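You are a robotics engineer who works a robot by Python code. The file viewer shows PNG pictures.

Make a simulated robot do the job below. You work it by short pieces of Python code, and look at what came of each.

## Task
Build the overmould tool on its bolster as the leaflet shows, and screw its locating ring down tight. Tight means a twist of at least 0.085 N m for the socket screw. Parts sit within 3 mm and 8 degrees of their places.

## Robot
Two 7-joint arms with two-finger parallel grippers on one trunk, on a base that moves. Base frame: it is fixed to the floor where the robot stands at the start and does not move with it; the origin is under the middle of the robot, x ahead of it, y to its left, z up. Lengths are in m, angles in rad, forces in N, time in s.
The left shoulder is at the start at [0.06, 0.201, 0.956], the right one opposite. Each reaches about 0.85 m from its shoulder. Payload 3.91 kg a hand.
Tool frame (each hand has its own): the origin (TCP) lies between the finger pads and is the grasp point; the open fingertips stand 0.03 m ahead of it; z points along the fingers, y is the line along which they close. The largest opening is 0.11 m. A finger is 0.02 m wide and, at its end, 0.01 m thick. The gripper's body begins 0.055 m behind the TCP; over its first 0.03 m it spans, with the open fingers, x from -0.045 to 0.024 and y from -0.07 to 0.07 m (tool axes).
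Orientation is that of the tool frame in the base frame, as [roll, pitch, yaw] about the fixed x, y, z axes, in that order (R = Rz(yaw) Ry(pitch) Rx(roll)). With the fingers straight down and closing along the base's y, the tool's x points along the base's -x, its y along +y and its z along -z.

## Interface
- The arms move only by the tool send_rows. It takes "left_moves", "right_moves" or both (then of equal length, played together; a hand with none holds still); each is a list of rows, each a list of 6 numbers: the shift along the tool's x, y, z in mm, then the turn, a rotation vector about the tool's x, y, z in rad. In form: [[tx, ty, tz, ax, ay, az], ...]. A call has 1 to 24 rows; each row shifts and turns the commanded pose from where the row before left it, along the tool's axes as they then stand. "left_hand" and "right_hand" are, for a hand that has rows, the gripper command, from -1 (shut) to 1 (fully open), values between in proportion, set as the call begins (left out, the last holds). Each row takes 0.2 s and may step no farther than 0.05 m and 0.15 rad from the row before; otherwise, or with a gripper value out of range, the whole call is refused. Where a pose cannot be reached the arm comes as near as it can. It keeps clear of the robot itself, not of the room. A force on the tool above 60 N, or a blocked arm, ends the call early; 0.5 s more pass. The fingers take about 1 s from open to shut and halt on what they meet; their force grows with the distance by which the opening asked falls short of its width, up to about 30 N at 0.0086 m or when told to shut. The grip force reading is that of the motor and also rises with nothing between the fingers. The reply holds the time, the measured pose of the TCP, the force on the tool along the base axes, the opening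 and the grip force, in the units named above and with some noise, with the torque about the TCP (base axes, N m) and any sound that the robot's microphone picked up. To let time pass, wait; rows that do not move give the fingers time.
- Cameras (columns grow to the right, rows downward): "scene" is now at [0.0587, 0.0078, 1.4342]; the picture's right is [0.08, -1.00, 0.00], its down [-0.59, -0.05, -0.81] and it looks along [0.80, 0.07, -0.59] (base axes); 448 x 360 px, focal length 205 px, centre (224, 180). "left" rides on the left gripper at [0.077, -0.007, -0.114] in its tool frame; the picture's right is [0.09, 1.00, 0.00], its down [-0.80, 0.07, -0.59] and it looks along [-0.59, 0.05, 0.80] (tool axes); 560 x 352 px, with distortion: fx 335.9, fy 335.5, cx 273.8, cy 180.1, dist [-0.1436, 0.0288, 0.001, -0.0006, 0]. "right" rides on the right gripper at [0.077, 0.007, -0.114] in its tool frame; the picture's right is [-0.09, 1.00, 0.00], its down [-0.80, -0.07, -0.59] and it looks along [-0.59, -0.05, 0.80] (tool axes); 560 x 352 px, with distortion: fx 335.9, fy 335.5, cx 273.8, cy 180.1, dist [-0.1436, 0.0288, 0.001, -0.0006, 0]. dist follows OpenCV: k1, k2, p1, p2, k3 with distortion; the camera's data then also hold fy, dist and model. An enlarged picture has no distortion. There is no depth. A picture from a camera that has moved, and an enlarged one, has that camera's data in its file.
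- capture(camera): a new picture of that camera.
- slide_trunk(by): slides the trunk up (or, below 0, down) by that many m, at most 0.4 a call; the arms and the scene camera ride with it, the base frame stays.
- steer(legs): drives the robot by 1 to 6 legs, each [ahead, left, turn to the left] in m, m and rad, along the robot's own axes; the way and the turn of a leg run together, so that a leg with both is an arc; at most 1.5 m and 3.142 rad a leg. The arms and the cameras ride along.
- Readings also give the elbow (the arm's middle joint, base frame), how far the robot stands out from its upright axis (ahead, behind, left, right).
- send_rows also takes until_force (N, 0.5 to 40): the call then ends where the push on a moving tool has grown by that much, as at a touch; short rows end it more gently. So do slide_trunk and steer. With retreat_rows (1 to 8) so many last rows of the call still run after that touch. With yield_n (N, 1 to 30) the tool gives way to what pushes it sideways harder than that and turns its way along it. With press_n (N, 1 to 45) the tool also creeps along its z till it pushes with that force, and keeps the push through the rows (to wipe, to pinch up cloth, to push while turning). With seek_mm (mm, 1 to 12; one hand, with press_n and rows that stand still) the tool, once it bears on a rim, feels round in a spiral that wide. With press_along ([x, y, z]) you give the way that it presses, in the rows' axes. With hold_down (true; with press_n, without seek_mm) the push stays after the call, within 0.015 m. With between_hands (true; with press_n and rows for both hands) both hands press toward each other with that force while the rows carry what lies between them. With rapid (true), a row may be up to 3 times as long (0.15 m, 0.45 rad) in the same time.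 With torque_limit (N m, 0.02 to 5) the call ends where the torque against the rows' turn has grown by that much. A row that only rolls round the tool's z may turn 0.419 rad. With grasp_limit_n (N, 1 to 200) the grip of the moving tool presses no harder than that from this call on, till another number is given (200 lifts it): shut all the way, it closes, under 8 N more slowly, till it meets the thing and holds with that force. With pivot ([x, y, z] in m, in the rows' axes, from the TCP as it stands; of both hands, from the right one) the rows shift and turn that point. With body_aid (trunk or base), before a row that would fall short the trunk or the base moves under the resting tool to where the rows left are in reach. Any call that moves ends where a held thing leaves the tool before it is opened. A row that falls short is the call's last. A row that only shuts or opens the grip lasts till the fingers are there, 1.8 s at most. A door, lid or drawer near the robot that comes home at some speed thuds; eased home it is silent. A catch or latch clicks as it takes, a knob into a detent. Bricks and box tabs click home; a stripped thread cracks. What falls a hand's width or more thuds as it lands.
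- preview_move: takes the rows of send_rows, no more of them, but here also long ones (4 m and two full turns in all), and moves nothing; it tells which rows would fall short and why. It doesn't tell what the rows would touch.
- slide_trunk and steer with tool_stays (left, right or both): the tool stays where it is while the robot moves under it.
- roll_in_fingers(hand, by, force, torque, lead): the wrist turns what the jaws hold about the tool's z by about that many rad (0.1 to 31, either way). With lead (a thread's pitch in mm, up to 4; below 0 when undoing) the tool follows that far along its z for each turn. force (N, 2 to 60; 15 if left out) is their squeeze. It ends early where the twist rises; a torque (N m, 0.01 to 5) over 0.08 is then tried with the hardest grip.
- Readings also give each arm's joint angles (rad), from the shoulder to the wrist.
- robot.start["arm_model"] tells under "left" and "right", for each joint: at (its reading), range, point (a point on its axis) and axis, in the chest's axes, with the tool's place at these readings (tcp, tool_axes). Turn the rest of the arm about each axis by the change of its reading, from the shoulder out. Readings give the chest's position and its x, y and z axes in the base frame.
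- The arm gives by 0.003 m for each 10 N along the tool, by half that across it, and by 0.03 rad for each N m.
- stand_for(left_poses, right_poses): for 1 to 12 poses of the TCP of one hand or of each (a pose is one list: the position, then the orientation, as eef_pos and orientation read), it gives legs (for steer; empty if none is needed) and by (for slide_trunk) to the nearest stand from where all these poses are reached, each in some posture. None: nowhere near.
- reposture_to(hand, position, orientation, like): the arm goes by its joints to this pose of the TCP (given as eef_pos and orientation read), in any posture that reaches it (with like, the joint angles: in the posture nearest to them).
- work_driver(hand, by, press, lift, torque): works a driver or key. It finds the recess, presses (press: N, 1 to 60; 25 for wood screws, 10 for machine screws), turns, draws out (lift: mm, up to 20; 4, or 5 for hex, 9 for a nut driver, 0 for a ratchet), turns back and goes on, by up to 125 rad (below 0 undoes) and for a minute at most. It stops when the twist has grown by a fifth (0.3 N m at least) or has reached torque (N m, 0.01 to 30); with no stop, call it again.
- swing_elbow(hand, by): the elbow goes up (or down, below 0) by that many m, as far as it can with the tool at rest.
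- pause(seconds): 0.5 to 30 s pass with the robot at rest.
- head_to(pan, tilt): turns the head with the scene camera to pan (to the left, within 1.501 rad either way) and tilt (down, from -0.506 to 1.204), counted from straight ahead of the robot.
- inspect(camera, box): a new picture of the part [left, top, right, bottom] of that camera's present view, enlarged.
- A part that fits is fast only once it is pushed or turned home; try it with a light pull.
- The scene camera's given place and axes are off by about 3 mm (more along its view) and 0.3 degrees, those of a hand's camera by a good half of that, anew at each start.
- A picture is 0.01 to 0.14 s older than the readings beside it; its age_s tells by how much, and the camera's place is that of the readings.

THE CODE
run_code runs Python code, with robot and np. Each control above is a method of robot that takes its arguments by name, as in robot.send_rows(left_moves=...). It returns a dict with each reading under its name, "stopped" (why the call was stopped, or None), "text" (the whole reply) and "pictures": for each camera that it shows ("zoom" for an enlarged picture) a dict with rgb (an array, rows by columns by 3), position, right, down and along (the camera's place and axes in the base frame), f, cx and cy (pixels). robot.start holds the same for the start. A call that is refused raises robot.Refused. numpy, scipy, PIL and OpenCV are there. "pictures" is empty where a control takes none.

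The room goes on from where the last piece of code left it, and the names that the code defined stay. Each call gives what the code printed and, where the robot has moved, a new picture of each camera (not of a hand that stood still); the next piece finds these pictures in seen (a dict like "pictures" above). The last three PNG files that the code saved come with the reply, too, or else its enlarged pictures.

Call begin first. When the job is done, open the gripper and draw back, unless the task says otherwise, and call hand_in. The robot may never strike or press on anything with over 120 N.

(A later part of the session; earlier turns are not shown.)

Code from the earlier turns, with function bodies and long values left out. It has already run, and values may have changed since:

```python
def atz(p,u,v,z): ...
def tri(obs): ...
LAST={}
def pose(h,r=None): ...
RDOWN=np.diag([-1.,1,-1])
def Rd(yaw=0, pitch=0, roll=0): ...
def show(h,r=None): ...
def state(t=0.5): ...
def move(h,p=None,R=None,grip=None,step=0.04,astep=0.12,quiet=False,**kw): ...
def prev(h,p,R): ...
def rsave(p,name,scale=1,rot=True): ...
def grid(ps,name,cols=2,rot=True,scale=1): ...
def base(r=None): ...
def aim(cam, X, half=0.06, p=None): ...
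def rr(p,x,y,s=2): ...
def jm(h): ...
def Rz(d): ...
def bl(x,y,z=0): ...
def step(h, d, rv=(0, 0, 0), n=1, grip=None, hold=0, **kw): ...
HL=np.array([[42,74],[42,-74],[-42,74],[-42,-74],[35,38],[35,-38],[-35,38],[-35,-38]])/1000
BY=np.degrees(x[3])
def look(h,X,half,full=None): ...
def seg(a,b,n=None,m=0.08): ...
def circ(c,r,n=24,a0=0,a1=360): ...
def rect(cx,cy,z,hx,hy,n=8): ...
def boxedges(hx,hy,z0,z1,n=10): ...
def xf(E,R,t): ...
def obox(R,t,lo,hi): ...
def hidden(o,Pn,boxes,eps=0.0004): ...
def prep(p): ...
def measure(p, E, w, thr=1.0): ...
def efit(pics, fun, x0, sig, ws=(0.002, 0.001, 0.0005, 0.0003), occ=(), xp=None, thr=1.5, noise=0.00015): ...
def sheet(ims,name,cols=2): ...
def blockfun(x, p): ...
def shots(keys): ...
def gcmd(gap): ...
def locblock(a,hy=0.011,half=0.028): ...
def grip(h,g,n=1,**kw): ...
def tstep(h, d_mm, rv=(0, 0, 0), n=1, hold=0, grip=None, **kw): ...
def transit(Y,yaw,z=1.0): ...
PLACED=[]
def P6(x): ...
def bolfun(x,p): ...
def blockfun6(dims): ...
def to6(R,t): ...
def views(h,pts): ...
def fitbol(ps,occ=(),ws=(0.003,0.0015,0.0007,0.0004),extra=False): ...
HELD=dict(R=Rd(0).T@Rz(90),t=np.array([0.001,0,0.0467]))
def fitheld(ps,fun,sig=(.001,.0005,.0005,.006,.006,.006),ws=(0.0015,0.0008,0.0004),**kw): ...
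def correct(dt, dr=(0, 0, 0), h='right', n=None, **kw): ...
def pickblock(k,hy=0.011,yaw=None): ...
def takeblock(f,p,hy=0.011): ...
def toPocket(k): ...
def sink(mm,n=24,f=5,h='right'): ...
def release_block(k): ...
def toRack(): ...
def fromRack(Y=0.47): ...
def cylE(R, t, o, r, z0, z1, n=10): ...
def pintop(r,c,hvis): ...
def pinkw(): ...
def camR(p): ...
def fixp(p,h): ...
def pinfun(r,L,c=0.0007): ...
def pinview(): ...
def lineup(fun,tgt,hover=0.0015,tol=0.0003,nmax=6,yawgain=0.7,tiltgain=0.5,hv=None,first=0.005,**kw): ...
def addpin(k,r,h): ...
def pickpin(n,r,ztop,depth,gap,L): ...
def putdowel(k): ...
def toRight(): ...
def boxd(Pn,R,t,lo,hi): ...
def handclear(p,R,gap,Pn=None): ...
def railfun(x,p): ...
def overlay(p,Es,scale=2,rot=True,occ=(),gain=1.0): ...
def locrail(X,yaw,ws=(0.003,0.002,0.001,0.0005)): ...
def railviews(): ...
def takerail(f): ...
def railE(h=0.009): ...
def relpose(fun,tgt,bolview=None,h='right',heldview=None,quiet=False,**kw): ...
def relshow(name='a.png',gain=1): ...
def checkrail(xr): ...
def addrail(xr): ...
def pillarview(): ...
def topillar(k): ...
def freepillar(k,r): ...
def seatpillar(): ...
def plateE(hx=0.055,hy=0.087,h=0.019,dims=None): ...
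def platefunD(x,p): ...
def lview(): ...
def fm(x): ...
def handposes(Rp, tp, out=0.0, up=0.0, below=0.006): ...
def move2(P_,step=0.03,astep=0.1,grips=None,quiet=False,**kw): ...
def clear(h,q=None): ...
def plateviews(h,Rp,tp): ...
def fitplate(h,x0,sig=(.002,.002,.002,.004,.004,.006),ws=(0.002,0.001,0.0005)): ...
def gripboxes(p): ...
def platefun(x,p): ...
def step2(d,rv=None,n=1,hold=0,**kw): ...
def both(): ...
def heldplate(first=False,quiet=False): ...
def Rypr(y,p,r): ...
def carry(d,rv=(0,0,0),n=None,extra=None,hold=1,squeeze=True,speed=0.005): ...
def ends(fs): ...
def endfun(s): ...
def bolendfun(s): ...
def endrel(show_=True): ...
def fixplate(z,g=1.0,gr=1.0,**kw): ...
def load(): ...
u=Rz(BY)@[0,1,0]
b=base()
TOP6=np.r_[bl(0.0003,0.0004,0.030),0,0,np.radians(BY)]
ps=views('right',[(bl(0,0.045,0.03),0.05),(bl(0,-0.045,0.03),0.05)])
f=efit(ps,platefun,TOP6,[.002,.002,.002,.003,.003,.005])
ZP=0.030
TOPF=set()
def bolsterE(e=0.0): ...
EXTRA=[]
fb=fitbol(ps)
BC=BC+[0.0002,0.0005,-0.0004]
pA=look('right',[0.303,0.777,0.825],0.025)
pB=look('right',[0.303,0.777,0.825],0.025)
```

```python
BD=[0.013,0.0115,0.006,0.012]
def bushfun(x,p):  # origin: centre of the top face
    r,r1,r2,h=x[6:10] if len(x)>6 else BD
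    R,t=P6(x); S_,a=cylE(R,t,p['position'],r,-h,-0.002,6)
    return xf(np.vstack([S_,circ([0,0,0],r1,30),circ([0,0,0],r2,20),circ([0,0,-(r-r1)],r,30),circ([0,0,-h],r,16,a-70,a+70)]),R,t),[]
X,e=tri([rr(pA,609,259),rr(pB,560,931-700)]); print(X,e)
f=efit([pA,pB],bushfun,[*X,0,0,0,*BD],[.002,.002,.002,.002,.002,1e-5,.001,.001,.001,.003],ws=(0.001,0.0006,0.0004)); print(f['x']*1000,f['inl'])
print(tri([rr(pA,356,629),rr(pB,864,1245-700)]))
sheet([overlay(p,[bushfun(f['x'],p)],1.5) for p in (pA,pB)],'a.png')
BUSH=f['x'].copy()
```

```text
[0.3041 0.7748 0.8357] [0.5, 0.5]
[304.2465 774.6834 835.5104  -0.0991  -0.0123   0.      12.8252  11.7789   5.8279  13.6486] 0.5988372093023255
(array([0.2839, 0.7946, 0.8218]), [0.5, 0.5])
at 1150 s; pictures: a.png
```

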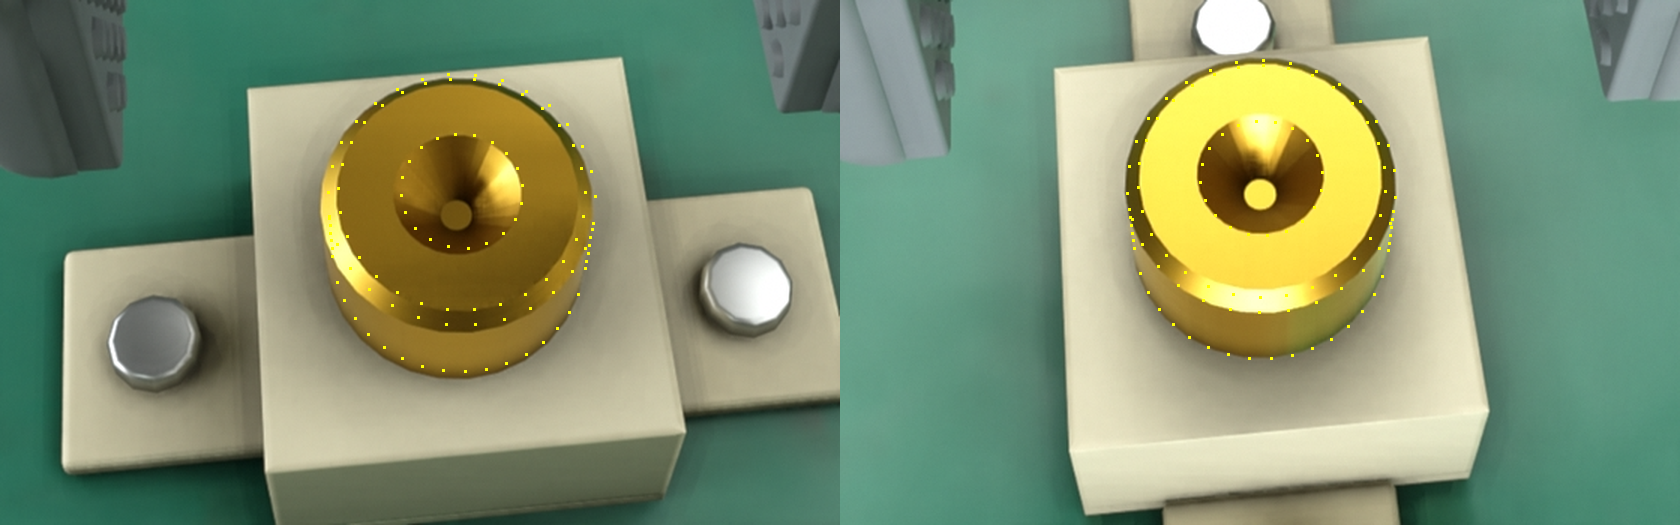

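```python
BD=[0.013,0.0115,0.006,0.014]
move('right',[0.304,0.775,0.90],Rd(0,0),grip=gcmd(0.042),quiet=True); move('right',[0.304,0.775,0.877],Rd(0,0)); state()
p=look('right',[0.304,0.775,0.83],0.02)
f=efit([p],bushfun,[0.304,0.775,0.835,0,0,0],[.002,.002,.0007,.002,.002,1e-5],ws=(0.002,0.001,0.0005)); d=p['tR'].T@(f['x'][:3]-p['tp'])*1000; print(f['x'][:3],d,f['inl'])
tstep('right',[d[0],d[1],0]); r=tstep('right',[0,0,d[2]-18.5],n=8,until_force=5); assert not r['stopped']
grip('right',-1)
tstep('right',[0,0,-24],n=10); show('right'); tstep('right',[0,0,-50],n=4); state(); show('right')
HELD['R']=RDOWN.copy(); HELD['t']=np.array([0,0,0.0185])
pp,R=pose('right'); p2=look('right',pp+R@[0,0,0.03],0.022)
fh=fitheld([p2],bushfun,sig=(.0015,.0004,.001,.008,.008,1e-5)); HELD['t']=fh['tt'].copy(); print(fh['tt']*1000,np.degrees(fh['x'][3:]),fh['inl'])
sheet([overlay(p,[bushfun(f['x'],p)],1.5),overlay(p2,[bushfun(fh['x'],p2)],1.5)],'a.png')
```

```text
right t 1153.9 p [0.3047 0.7744 0.8783] ypr [-0.09 -0.29 -0.03] F [-0.3 -0.9 -0.6] T [0.04 0.01 0.01] gap 0.0419 gf 0.0 stop: None
[0.3039 0.7745 0.8356] [-0.3186  0.1681 42.5214] 0.9514563106796117
right t 1158.7 p [0.3045 0.7748 0.8541] ypr [-0.09 -0.06 -0.15] F [-0.5  0.6  2. ] T [0.01 0.   0.03] gap 0.025 gf 30.3 stop: None
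right t 1161.2 p [0.3055 0.7743 0.8773] ypr [-0.09 -0.06 -0.15] F [ 0.7  0.9 -1.3] T [-0.02  0.03 -0.02] gap 0.025 gf 29.8 stop: None
right t 1162.9 p [0.3049 0.7756 0.9278] ypr [-0.21 -0.11 -0.26] F [ 0.  -0.6 -0.7] T [ 0.01  0.04 -0.02] gap 0.025 gf 29.9 stop: None
[ 0.1374  0.0049 17.8855] [-0.2247  0.1275 -0.1434] 0.9069767441860465
at 1163 s; pictures: scene, right, a.png
```

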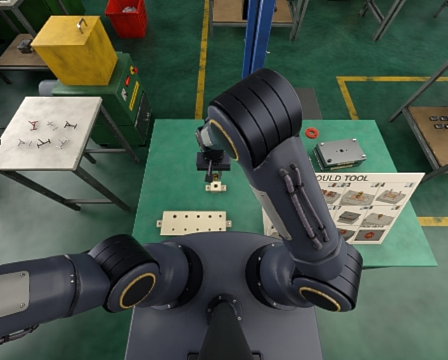

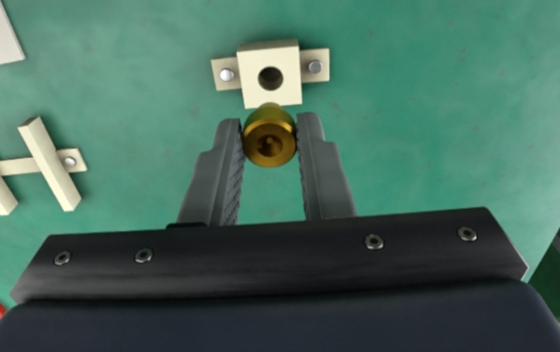

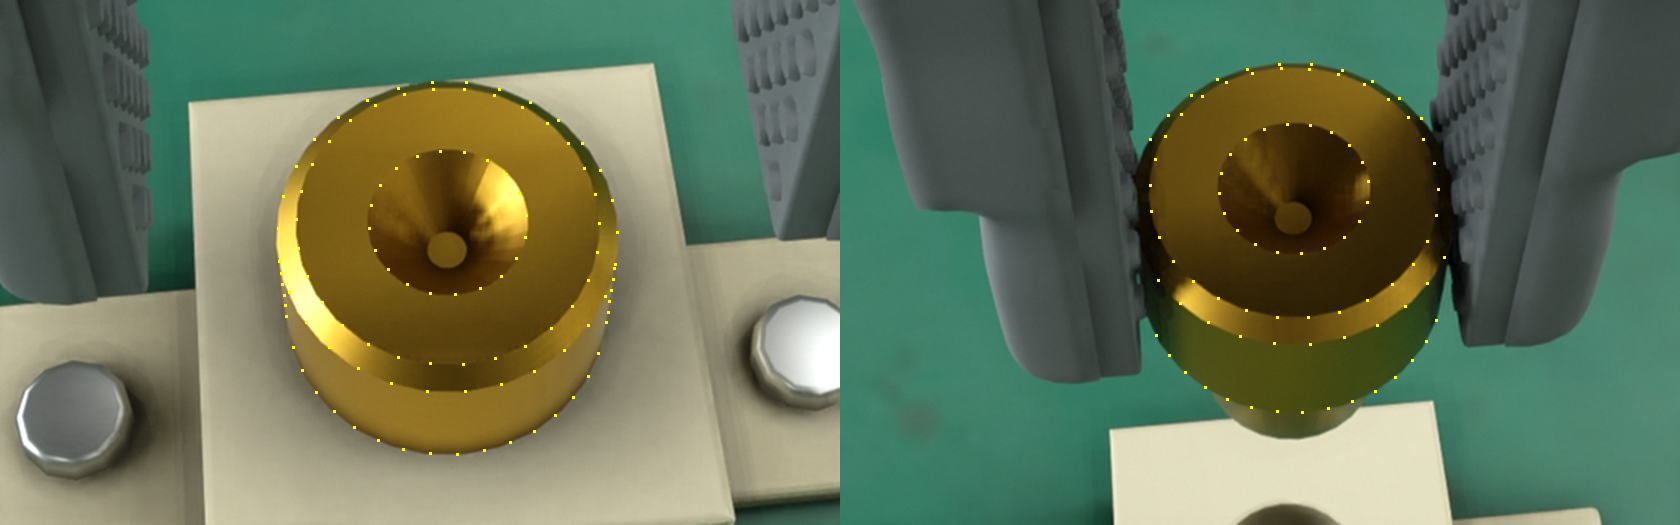

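```python
move('right',[0.44,0.76,1.0],Rd(0,0),quiet=True)
transit(0.47,0)
X=bl(0,0,ZP+0.034+0.018+0.025)
move('right',[X[0],X[1],0.99],Rd(BY,0),quiet=True); move('right',X,Rd(BY,0),quiet=True); jm('right')
def bushfun2(x,p):
    E,_=bushfun(x,p); R,t=P6(x); return E,[obox(R,t,[-.0085,-.0085,-0.034],[.0085,.0085,-0.016])]
def bushview(): 
    pp,R=pose('right'); return (pp+R@[0,0,0.032],0.022)
PLACED.append(([-0.0001,-0.0001,0],[0.0001,0.0001,0.0001]))
t,r=lineup(bushfun2,[0,0,ZP+0.034],hover=0.002,tol=0.0004,yawgain=0,hv=bushview,bolview=[(bl(0,0.04,ZP),0.05),(bl(0,-0.04,ZP),0.05)],sig=(.0005,.0003,.0003,.004,.004,1e-5),ws=(0.0006,0.0003)); relshow()
```

```text
base [-0.0884  0.4688 -0.001 ] stop: None
right q [-0.435, 0.848, -0.648, 1.426, 0.15, 0.972, -0.106] elbow [0.2048 0.2935 1.3835] {'upper': 0.176, 'fore': 0.189, 'fing': 0.216, 'body': 0.197, 'wrist': 0.187, 'cam': 0.126} chest 1.1346
right q [-0.309, 0.909, -0.567, 1.482, 0.124, 0.808, -0.312] elbow [0.2293 0.2753 1.3557] {'upper': 0.163, 'fore': 0.152, 'fing': 0.203, 'body': 0.179, 'wrist': 0.162, 'cam': 0.111} chest 1.1346
off mm [ 0.63  0.04 25.52] deg [-0.01 -0.31  0.02] | held [ 0.14  0.01 17.88] 84 0.93 | bol [ 0.2  0.4 -0. ] 242 0.91 F [-1.   0.7 -1.2]
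off mm [-0.84 -0.09  4.42] deg [-0.07 -0.12 -0.  ] | held [ 0.14  0.01 17.86] 84 0.93 | bol [-0.1 -0.6 -0.4] 160 0.94 F [-0.3  0.5 -0.2]
off mm [0.18 0.41 2.6 ] deg [-0.07 -0.09 -0.01] | held [ 0.15  0.01 17.85] 85 0.94 | bol [-0.1  0.  -0.5] 165 0.93 F [ 1.   1.1 -1. ]
off mm [0.01 0.04 1.71] deg [-0.08 -0.11 -0.01] | held [ 0.16  0.01 17.85] 83 0.94 | bol [0.3 0.4 0.6] 150 0.94 F [ 0.2  0.3 -0.9]
at 1177 s; pictures: scene, right, left, a.png
```

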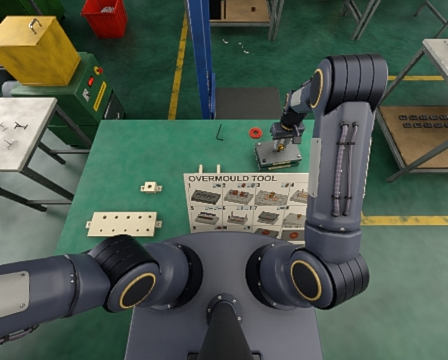

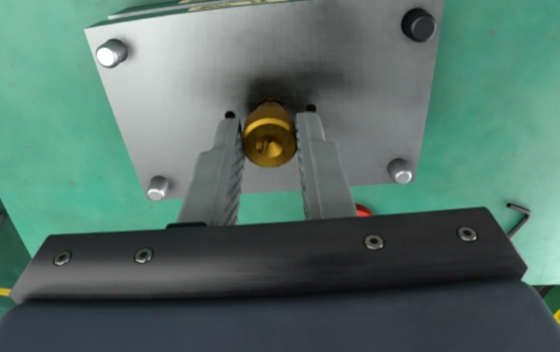

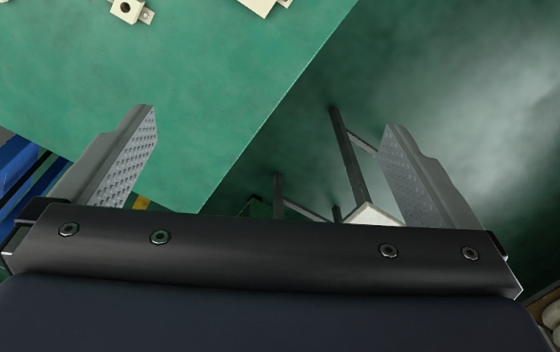

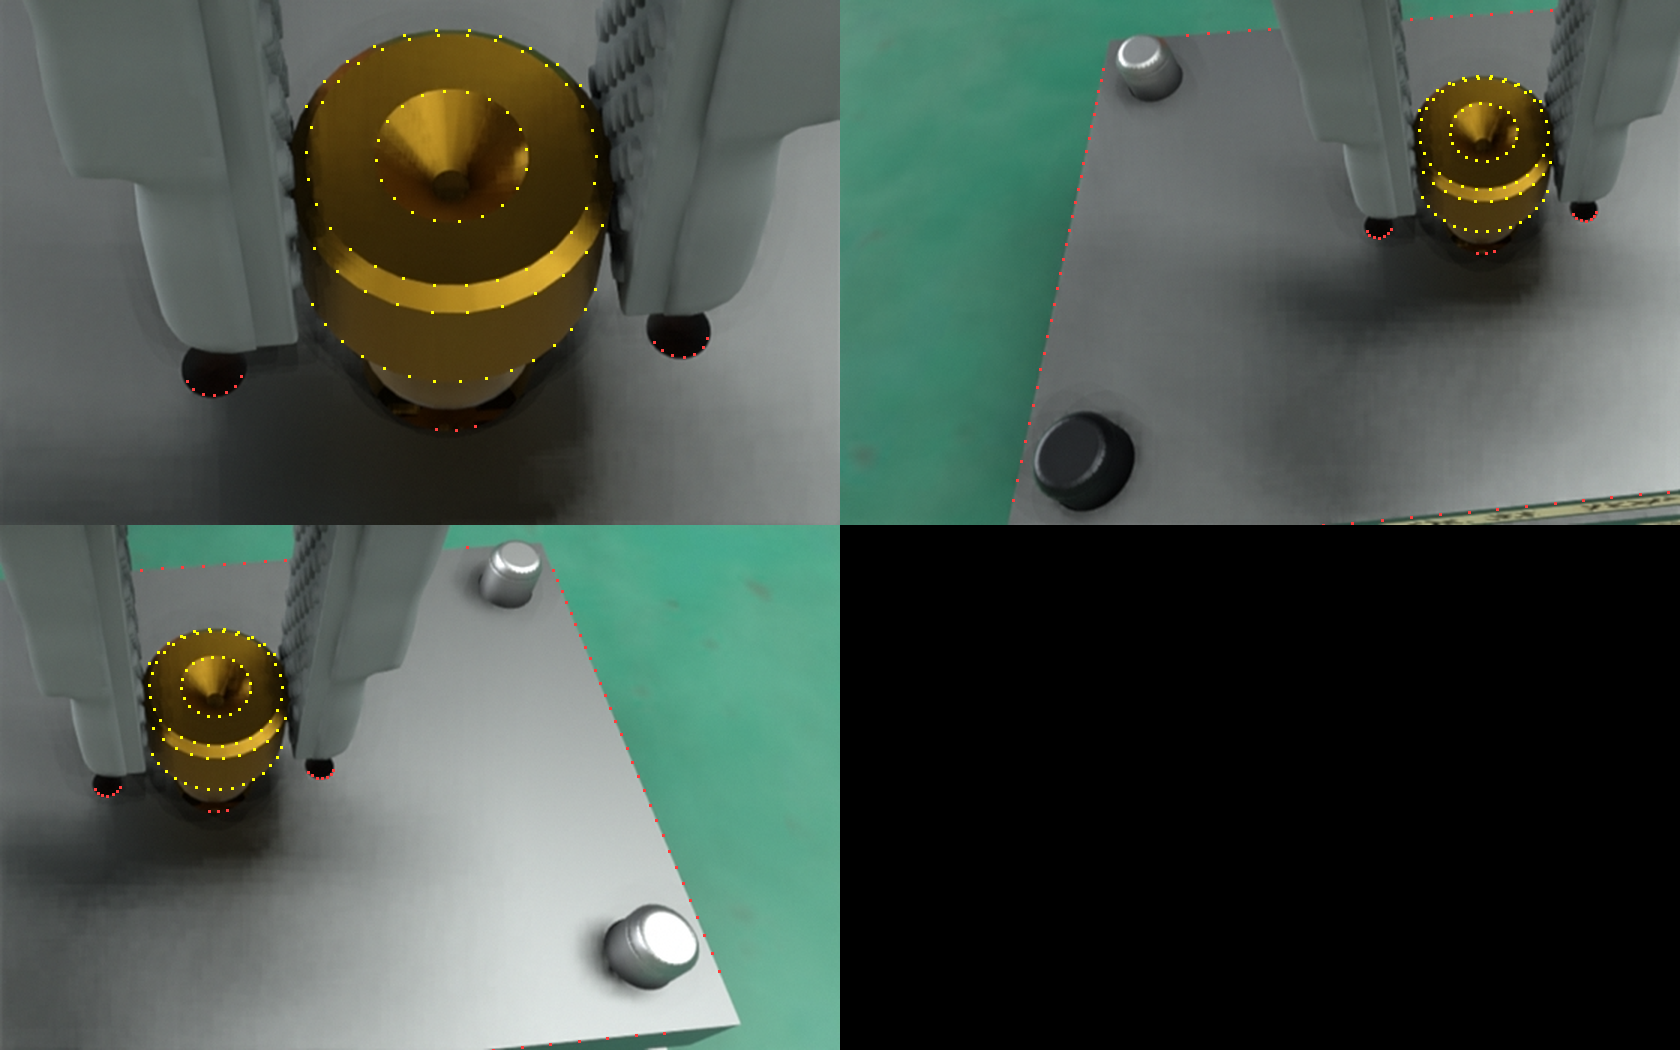

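```python
import inspect
show('right')
p0=pose('right')[0].copy()
r=sink(23.5,f=6)
show('right')
print('sunk',(p0-pose('right')[0])*1000)
```

```text
right t 1177.3 p [0.4542 0.2443 0.9142] ypr [ 9.71  0.23 -0.15] F [ 0.2  0.3 -0.9] T [0.01 0.02 0.  ] gap 0.025 gf 29.9 stop: None
sank 22.6 of 23.5 F [1.9 1.4 1.5] 
right t 1182.9 p [0.4535 0.243  0.8916] ypr [ 9.53  0.46 -0.09] F [1.9 1.4 1.5] T [ 0.03 -0.07  0.02] gap 0.025 gf 29.7 stop: None
sunk [ 0.747   1.3161 22.6   ]
at 1183 s; pictures: scene, right
```

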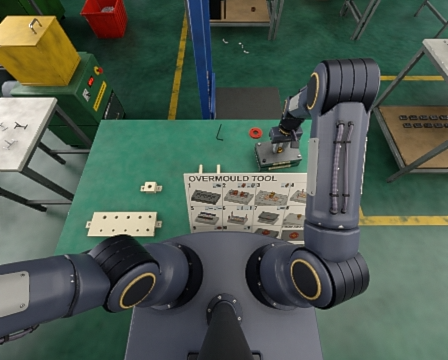

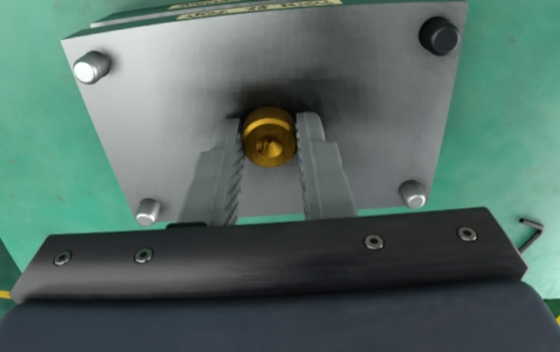

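```python
r=sink(1.5,n=6,f=6)
show('right')
look('right',bl(0,0,0.036),0.035)
```

```text
sank 0.0 of 1.5 F [2.1 1.4 3.8] 
right t 1184.7 p [0.4535 0.243  0.8916] ypr [ 9.59  0.34 -0.03] F [2.1 1.4 3.8] T [ 0.04 -0.05  0.03] gap 0.025 gf 30.1 stop: None
at 1185 s; pictures: scene, 1860_zoom.png
```

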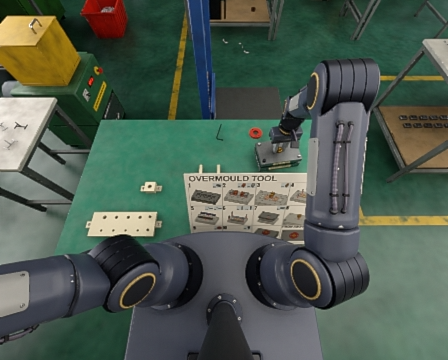

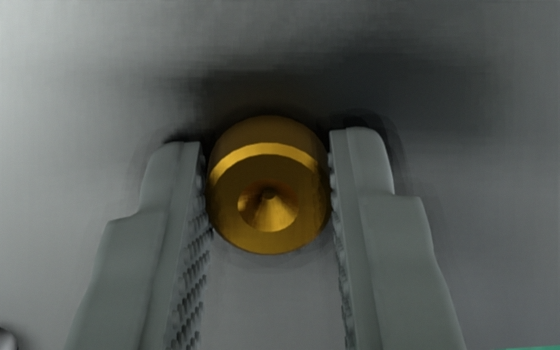

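```python
grip('right',gcmd(0.042))
step('right',[0,0,0.05],n=4)
TOPF.add('c')
show('right')
a=look('right',bl(0,0,0.036),0.045)
b=aim('scene',np.array([0.59,0.32,0.81]),0.06)
print(bl(0,0,0.03), base())
rsave(a,'a.png',scale=1.5); rsave(b,'b.png',scale=1.5,rot=False)
```

```text
right t 1186.4 p [0.4536 0.2429 0.8922] ypr [ 9.65  0.17 -0.09] F [-0.4  0.8 -0.6] T [-0.02  0.04 -0.02] gap 0.0417 gf 0.0 stop: None
right t 1187.8 p [0.4536 0.2436 0.9402] ypr [ 9.65  0.17 -0.09] F [-0.3  0.8  0.3] T [-0.07 -0.04  0.01] gap 0.0417 gf 0.0 stop: None
[0.454  0.2435 0.8604] [-0.0884  0.4689 -0.001 ]
at 1188 s; pictures: scene, right, a.png, b.png
```

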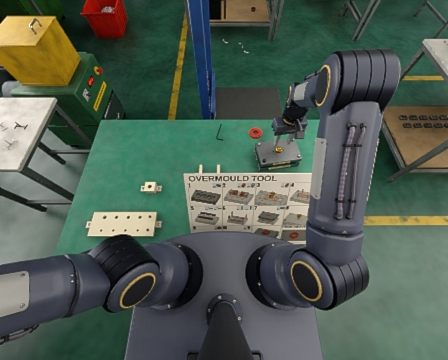

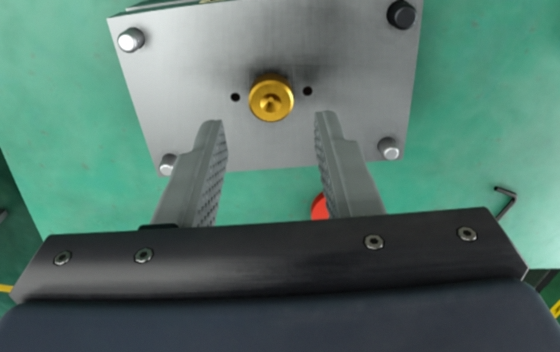

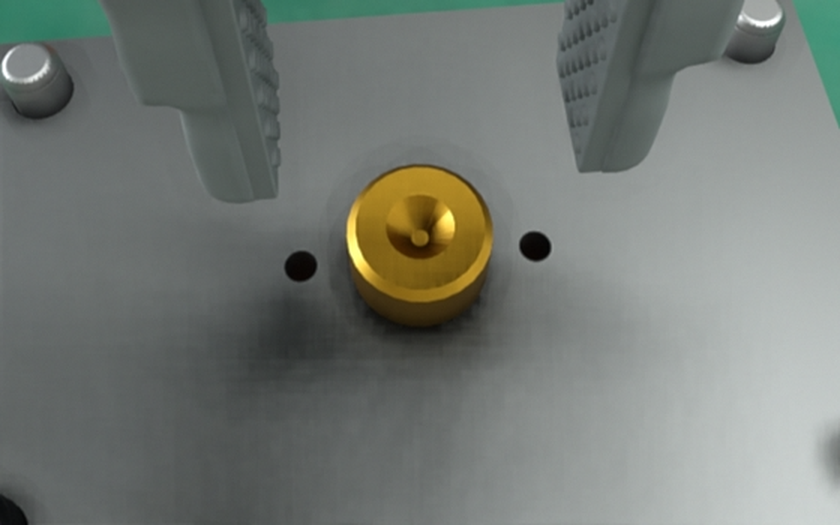

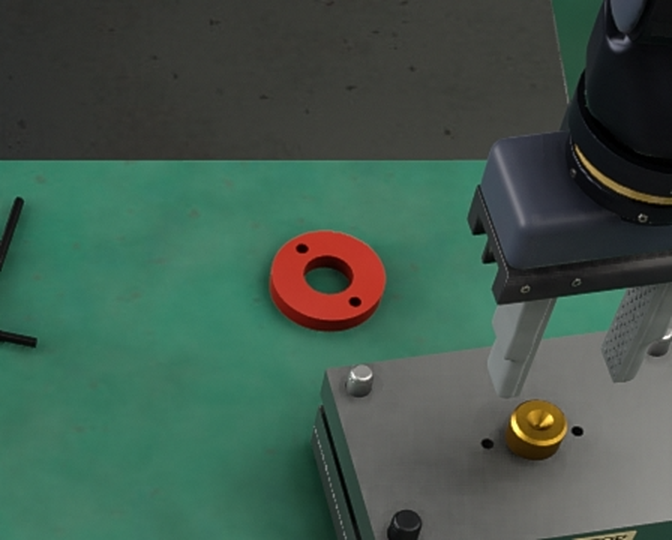

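```python
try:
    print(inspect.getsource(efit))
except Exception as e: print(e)
print(b['rgb'].shape, b.keys())
for (x,y) in [(328,272),(302,248),(355,301),(270,276),(386,276)]:
    print(np.round(atz(b,x/1.5,y/1.5,0.811),4))
E=circ(np.array([0,0,0.]),0.03)
print(type(E), [getattr(e,'shape',None) for e in E] if isinstance(E,(list,tuple)) else E.shape)
E=cylE(np.eye(3),np.zeros(3),np.array([0.1,0,0.1]),0.01,0,0.01)
print(type(E), [type(e) for e in E], [getattr(e,'shape',None) for e in E] if isinstance(E,(list,tuple)) else E.shape)
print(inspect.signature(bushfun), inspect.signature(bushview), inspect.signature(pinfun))
import dis
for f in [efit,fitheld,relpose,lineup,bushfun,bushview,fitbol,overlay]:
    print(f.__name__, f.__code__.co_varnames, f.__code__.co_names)
```

```text
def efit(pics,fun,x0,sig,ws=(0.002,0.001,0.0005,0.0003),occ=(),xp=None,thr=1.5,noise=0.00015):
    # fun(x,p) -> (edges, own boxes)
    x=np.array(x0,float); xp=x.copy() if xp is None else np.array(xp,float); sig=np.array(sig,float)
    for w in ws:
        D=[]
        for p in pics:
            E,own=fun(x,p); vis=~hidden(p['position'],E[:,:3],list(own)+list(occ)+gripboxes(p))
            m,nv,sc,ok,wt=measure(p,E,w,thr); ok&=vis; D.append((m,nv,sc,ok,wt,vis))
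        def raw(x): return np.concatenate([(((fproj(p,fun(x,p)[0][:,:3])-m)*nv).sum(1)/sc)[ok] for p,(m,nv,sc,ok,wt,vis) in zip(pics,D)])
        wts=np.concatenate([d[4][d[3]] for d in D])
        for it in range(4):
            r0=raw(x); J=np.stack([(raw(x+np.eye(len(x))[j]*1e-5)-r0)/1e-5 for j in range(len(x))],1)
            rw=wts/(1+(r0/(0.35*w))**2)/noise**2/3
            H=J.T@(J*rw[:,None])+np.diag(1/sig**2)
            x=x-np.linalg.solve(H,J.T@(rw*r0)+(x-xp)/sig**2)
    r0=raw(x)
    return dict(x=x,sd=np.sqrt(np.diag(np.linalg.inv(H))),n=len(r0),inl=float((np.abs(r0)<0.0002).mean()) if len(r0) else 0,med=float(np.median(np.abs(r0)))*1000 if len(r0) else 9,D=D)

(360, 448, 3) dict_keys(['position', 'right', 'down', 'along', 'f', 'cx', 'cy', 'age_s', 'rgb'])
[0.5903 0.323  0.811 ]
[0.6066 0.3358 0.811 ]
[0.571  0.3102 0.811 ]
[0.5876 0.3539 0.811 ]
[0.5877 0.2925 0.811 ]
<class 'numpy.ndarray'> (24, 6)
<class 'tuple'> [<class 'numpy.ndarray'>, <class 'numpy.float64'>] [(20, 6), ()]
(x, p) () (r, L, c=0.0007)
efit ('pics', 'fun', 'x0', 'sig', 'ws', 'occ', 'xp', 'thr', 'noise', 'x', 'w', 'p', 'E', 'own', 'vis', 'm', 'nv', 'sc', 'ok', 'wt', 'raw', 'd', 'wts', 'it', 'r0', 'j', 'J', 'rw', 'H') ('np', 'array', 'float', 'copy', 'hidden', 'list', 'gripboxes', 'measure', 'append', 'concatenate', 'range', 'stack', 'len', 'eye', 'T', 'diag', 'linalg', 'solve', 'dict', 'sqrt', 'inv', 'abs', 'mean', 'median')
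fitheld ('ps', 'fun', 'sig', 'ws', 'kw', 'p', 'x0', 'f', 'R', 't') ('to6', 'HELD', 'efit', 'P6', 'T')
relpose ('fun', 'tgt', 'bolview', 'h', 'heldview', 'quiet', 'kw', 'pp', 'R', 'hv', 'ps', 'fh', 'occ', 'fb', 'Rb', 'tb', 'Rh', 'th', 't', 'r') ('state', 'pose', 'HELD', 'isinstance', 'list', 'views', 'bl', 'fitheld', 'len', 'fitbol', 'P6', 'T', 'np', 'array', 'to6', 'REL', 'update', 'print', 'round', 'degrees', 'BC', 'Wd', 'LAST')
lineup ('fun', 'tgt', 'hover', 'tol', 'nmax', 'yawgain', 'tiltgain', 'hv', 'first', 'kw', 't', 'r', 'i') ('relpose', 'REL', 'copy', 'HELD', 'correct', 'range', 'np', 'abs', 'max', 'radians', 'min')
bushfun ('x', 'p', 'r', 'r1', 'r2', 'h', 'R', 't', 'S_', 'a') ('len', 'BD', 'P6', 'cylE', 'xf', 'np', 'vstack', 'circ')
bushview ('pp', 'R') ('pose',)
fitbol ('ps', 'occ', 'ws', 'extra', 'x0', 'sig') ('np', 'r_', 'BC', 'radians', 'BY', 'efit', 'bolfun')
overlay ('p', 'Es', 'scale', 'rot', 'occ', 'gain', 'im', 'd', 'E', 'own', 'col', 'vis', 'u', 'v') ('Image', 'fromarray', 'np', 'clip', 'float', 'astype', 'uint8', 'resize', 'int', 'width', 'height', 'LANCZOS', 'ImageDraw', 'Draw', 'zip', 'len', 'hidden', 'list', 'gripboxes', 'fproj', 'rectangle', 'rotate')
at 1188 s; pictures: none, as the robot has not moved
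```

```python
jm('right')
for yaw in (-55,-30,0):
    for z in (0.834,0.90):
        print(yaw,z); prev('right',[0.589,0.323,z],Rd(yaw,0))
```

```text
right q [-0.305, 0.901, -0.559, 1.482, 0.11, 0.817, -0.304] elbow [0.2279 0.2746 1.3602] {'upper': 0.163, 'fore': 0.153, 'fing': 0.202, 'body': 0.178, 'wrist': 0.162, 'cam': 0.11} chest 1.1346
-55 0.834
every row is in reach
-55 0.9
every row is in reach
-30 0.834
every row is in reach
-30 0.9
every row is in reach
0 0.834
every row is in reach
0 0.9
every row is in reach
at 1188 s; pictures: scene
```

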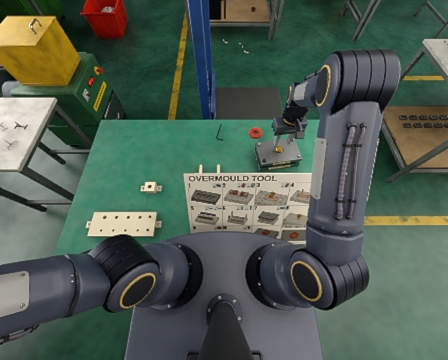

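```python
move('right',[0.585,0.32,0.94],Rd(-35,0),grip=gcmd(0.085))
move('right',[0.589,0.323,0.885],Rd(-35,0))
state(); jm('right')
p=look('right',[0.589,0.323,0.806],0.042)
def ringfun(x,p):  # origin: centre of the bottom face; holes on local y
    ro,ri,hh,dh,rh=x[6:11] if len(x)>6 else RD
    R,t=P6(x); S_,a=cylE(R,t,p['position'],ro,0.001,hh-0.001,4)
    E=[S_,circ([0,0,hh],ro,48),circ([0,0,hh],ri,30),circ([0,0,0],ro,20,a-60,a+60),circ([0,dh,hh],rh,14),circ([0,-dh,hh],rh,14)]
    return xf(np.vstack(E),R,t),[]
RD=[0.03,0.0133,0.01,0.022,0.003]
f=efit([p],ringfun,[0.589,0.323,0.801,0,0,np.radians(35.7-90)]+RD,[.004,.004,.0003,.004,.004,.1,.002,.001,.002,.0005,.001],ws=(0.004,0.002,0.001,0.0005))
print(np.round(f['x'],4),np.degrees(f['x'][5]),f['inl'],f['sd'])
overlay(p,[ringfun(f['x'],p)],2).save('a.png'); rsave(p,'b.png',scale=2)
```

```text
right t 1189.9 p [0.5861 0.3213 0.9407] ypr [-34.76  -0.06  -0.26] F [ 0.3 -0.6  0.1] T [-0.05 -0.01 -0.01] gap 0.0855 gf 0.1 stop: None
right t 1190.8 p [0.5882 0.322  0.883 ] ypr [-35.33  -0.06   0.03] F [-0.6 -0.  -0.9] T [0.01 0.01 0.03] gap 0.0855 gf 0.0 stop: None
right q [-0.236, 1.422, -0.646, 0.637, 0.318, 1.182, 0.595] elbow [0.2967 0.3259 1.2081] {'upper': 0.065, 'fore': 0.103, 'fing': 0.283, 'body': 0.293, 'wrist': 0.286, 'cam': 0.25} chest 1.1348
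[ 0.5926  0.324   0.801   0.0007  0.0003 -0.9468  0.03    0.0131  0.0097  0.022   0.0033] -54.2497037499648 0.9850746268656716 [0.0002 0.0001 0.0003 0.0035 0.0035 0.0036 0.0001 0.0001 0.0004 0.0001 0.0001]
at 1191 s; pictures: scene, right, a.png, b.png
```

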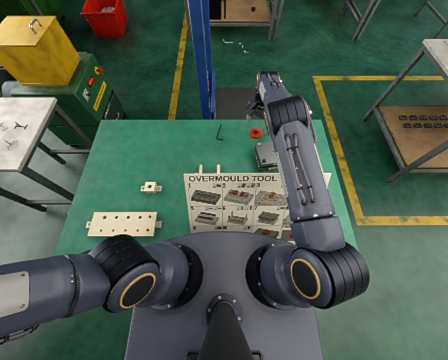

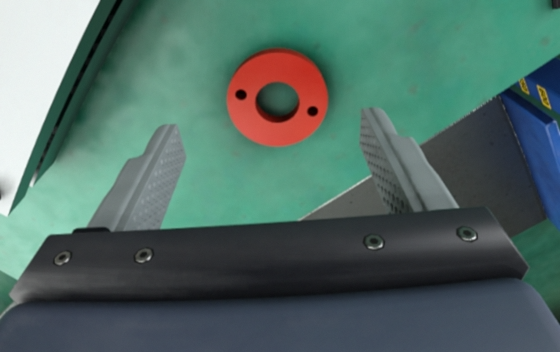

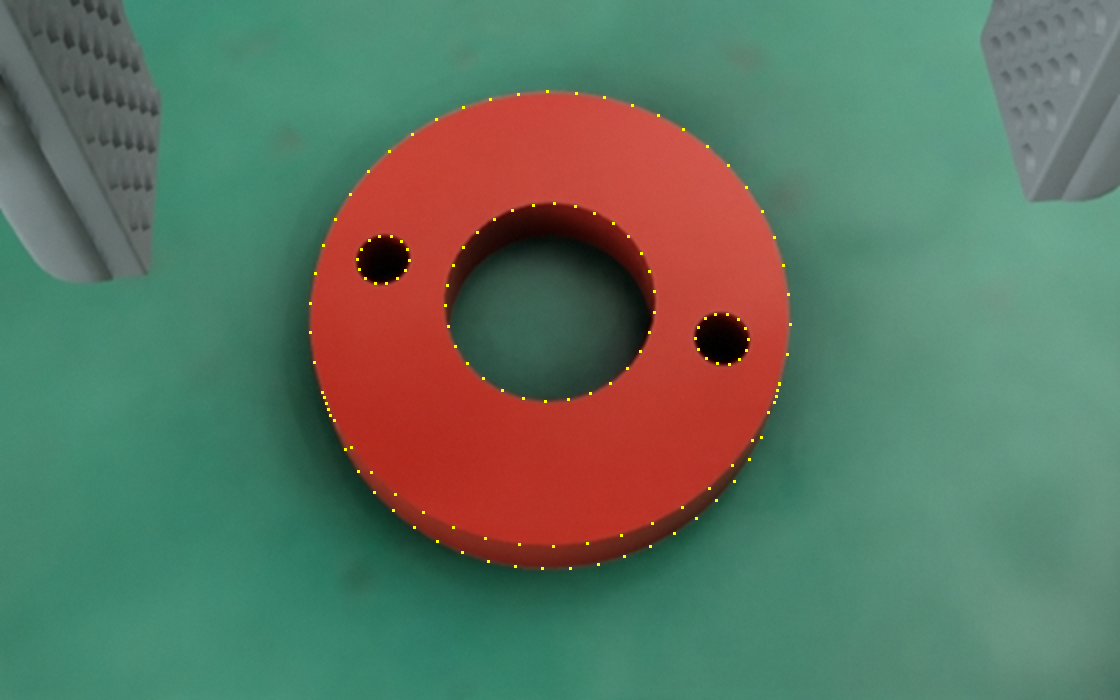

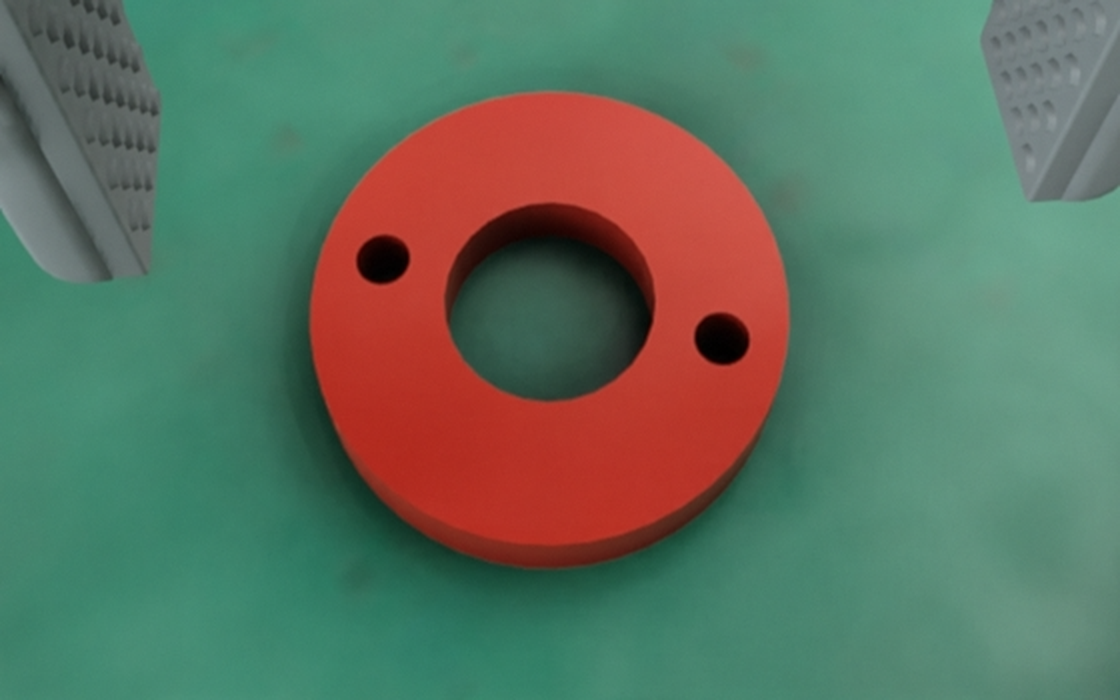

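```python
RD=[0.03,0.0131,0.0099,0.022,0.0033]
RING0=f['x'][:6].copy()
d=p['tR'].T@(f['x'][:3]-p['tp'])*1000; print(d)
tstep('right',[d[0],d[1],d[2]-30-22],n=4); state(); jm('right'); show('right')
p=look('right',[0.5926,0.324,0.806],0.042)
f=efit([p],ringfun,RING0,[.004,.004,.002,.004,.004,.1],ws=(0.003,0.002,0.001,0.0005))
d=p['tR'].T@(f['x'][:3]-p['tp'])*1000; print(d,np.round(f['x'],4),f['inl'])
overlay(p,[ringfun(f['x'],p)],2).save('a.png')
```

```text
[-3.0775  3.8083 82.5591]
right q [-0.197, 1.497, -0.639, 0.555, 0.318, 1.173, 0.609] elbow [0.3008 0.3232 1.1799] {'upper': 0.045, 'fore': 0.081, 'fing': 0.285, 'body': 0.285, 'wrist': 0.291, 'cam': 0.259} chest 1.1348
right t 1193.0 p [0.5935 0.3237 0.8524] ypr [-35.21  -0.06   0.03] F [-0.6 -0.9  0. ] T [ 0.01 -0.02  0.  ] gap 0.0855 gf 0.0 stop: None
[-0.2087 -0.1166 52.2516] [ 0.5927  0.3235  0.8005  0.0009  0.0011 -0.9466] 0.9924812030075187
at 1193 s; pictures: scene, right, a.png
```

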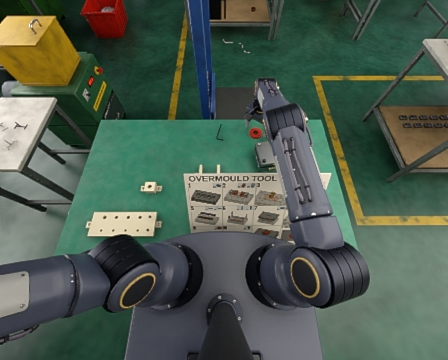

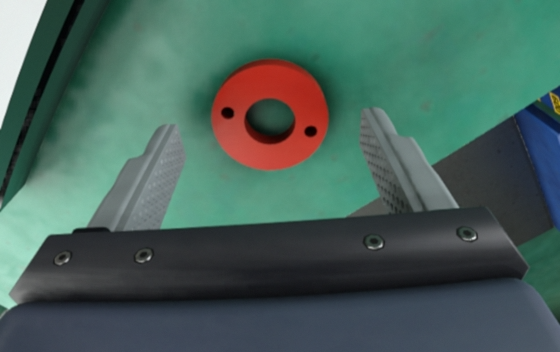

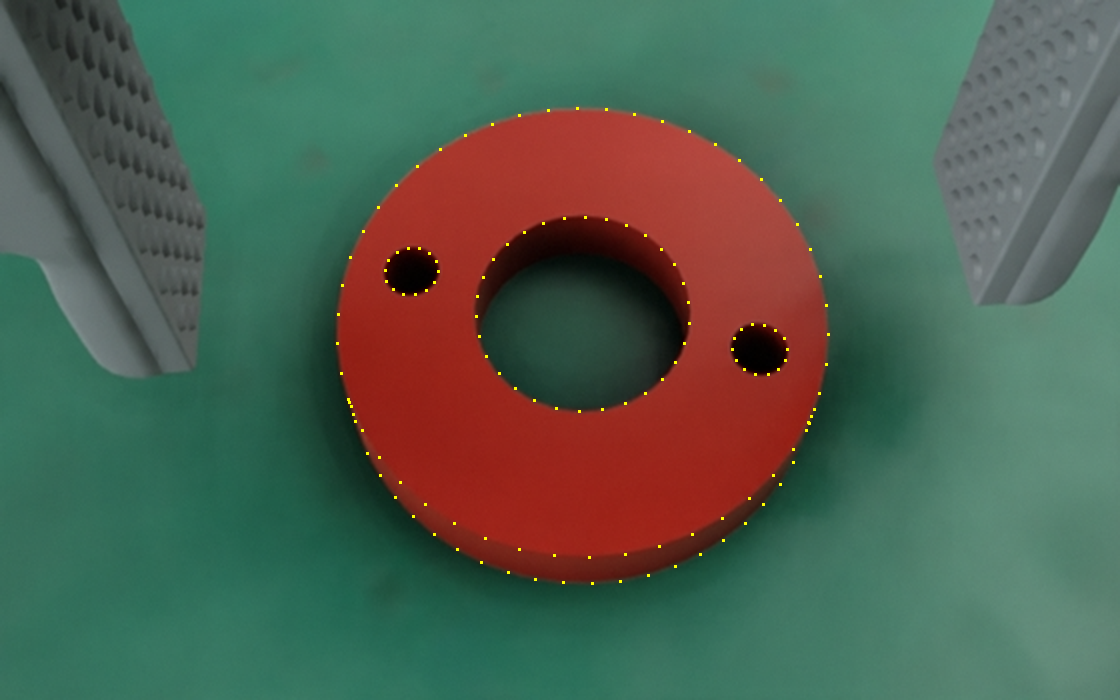

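```python
r=tstep('right',[d[0],d[1],d[2]-31.8],n=8,until_force=5); state(); jm('right'); show('right')
assert not r['stopped']
grip('right',-1)
assert LAST['right_finger_gap']>0.055
pp,R=pose('right')
HELD['R']=R.T@Rz(np.degrees(f['x'][5])); HELD['t']=np.array([0,0,0.0315])
tstep('right',[0,0,-12],n=4); tstep('right',[0,0,-80],n=4); state(); show('right'); jm('right')
pp,R=pose('right'); p2=look('right',pp+R@[0,0,0.025],0.036)
fh=fitheld([p2],ringfun,sig=(.002,.001,.001,.02,.02,.05),ws=(0.002,0.001,0.0005))
print(fh['tt']*1000,np.degrees(to6(RDOWN@fh['Rt'],np.zeros(3))[3:]),fh['inl'],fh['sd'])
overlay(p2,[ringfun(fh['x'],p2)],2).save('a.png')
```

```text
right q [-0.175, 1.545, -0.634, 0.515, 0.316, 1.161, 0.616] elbow [0.3063 0.3241 1.163 ] {'upper': 0.032, 'fore': 0.067, 'fing': 0.284, 'body': 0.278, 'wrist': 0.291, 'cam': 0.251} chest 1.1348
right t 1195.5 p [0.5936 0.3241 0.8325] ypr [-35.21  -0.06   0.03] F [ 0.8  0.2 -1. ] T [ 0.01 -0.02  0.02] gap 0.0855 gf 0.1 stop: None
right t 1197.5 p [0.5936 0.3236 0.8323] ypr [-35.33  -0.29  -0.21] F [-0.8  0.3 -0.6] T [ 0.03 -0.01 -0.01] gap 0.0592 gf 29.7 stop: None
right t 1200.5 p [0.5925 0.324  0.9241] ypr [-35.33  -0.29  -0.32] F [-0.2  0.8 -1.6] T [ 0.01 -0.05  0.05] gap 0.0592 gf 30.0 stop: None
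right q [-0.257, 1.384, -0.681, 0.6, 0.333, 1.267, 0.599] elbow [0.2964 0.329  1.2237] {'upper': 0.077, 'fore': 0.115, 'fing': 0.303, 'body': 0.294, 'wrist': 0.289, 'cam': 0.253} chest 1.136
[-0.6928  0.1187 32.0489] [  0.4392  -0.4562 -18.9532] 0.828125 [0.0001 0.0001 0.0002 0.0056 0.0061 0.0057]
at 1200 s; pictures: scene, right, a.png
```

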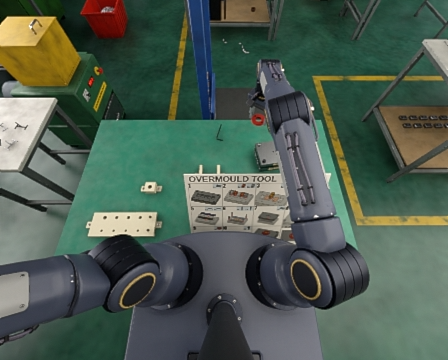

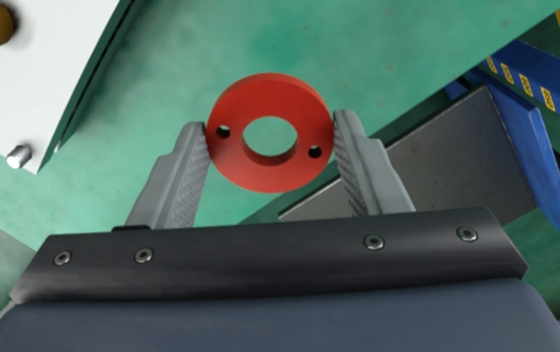

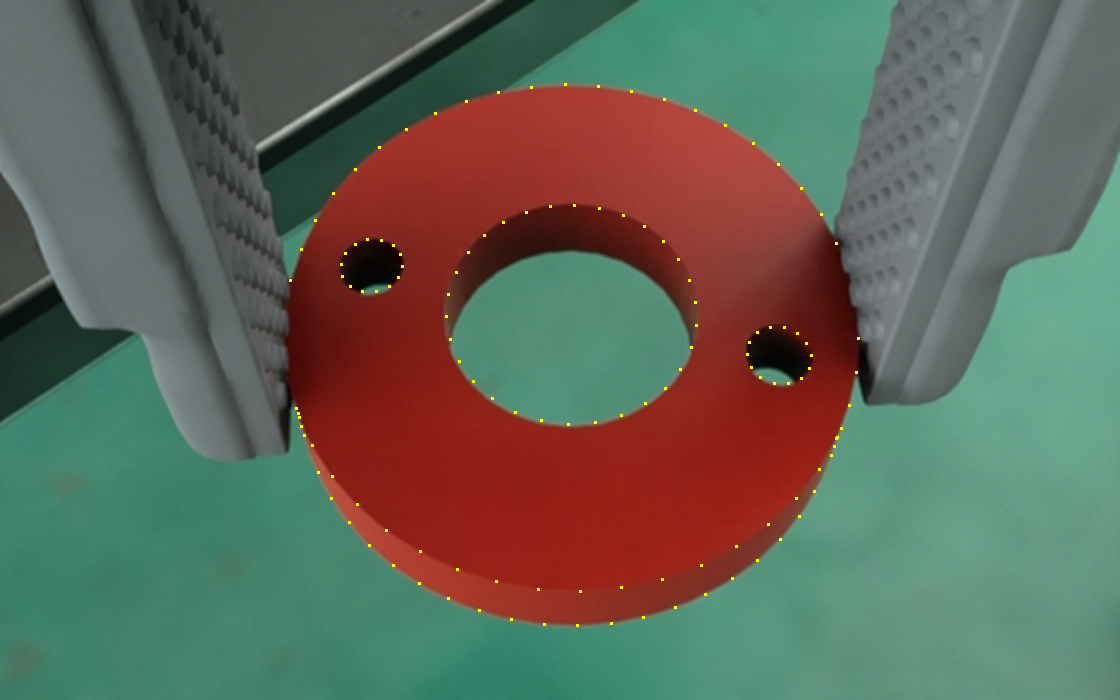

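```python
HELD['R']=fh['Rt'].copy(); HELD['t']=fh['tt'].copy()
move('right',[0.55,0.30,0.975],Rd(-10,0),quiet=True)
c=bl(0,0,0.03)
move('right',[c[0],c[1],0.975],Rd(BY+18.95,0)); state(); jm('right')
ps=views('right',[(bl(0,0,0.04),0.03),(bl(0,0,0.03),0.09)])
print(BD)
fb=fitbol(ps,occ=[]); Rb,tb=P6(fb['x'])
fu=efit(ps[:1],bushfun,np.r_[tb+Rb@[0,0,0.044],0,0,0,BD],[.001,.001,.0005,.004,.004,1e-5,.0003,.0003,.0003,.0005],ws=(0.0015,0.0008,0.0004))
print('bush in plate frame',Rb.T@(fu['x'][:3]-tb)*1000,fu['x'][6:]*1000,fu['inl'],fb['inl'],fb['n'])
sheet([overlay(p,[bolfun(fb['x'],p),bushfun(fu['x'],p)],2) for p in ps],'a.png',1)
```

```text
right t 1203.3 p [0.4544 0.242  0.9755] ypr [28.1   0.29  0.38] F [-0.4  0.2 -2.3] T [-0.03  0.02  0.02] gap 0.0592 gf 29.8 stop: None
right q [-0.311, 0.824, -0.532, 1.47, 0.051, 0.899, -0.593] elbow [0.2077 0.2656 1.3766] {'upper': 0.173, 'fore': 0.172, 'fing': 0.189, 'body': 0.16, 'wrist': 0.156, 'cam': 0.111} chest 1.1341
[0.013, 0.0115, 0.006, 0.014]
bush in plate frame [-0.2187 -0.2798 43.9498] [12.911  11.3393  6.2167 13.9364] 0.8627450980392157 0.7364341085271318 129
at 1204 s; pictures: scene, right, a.png
```

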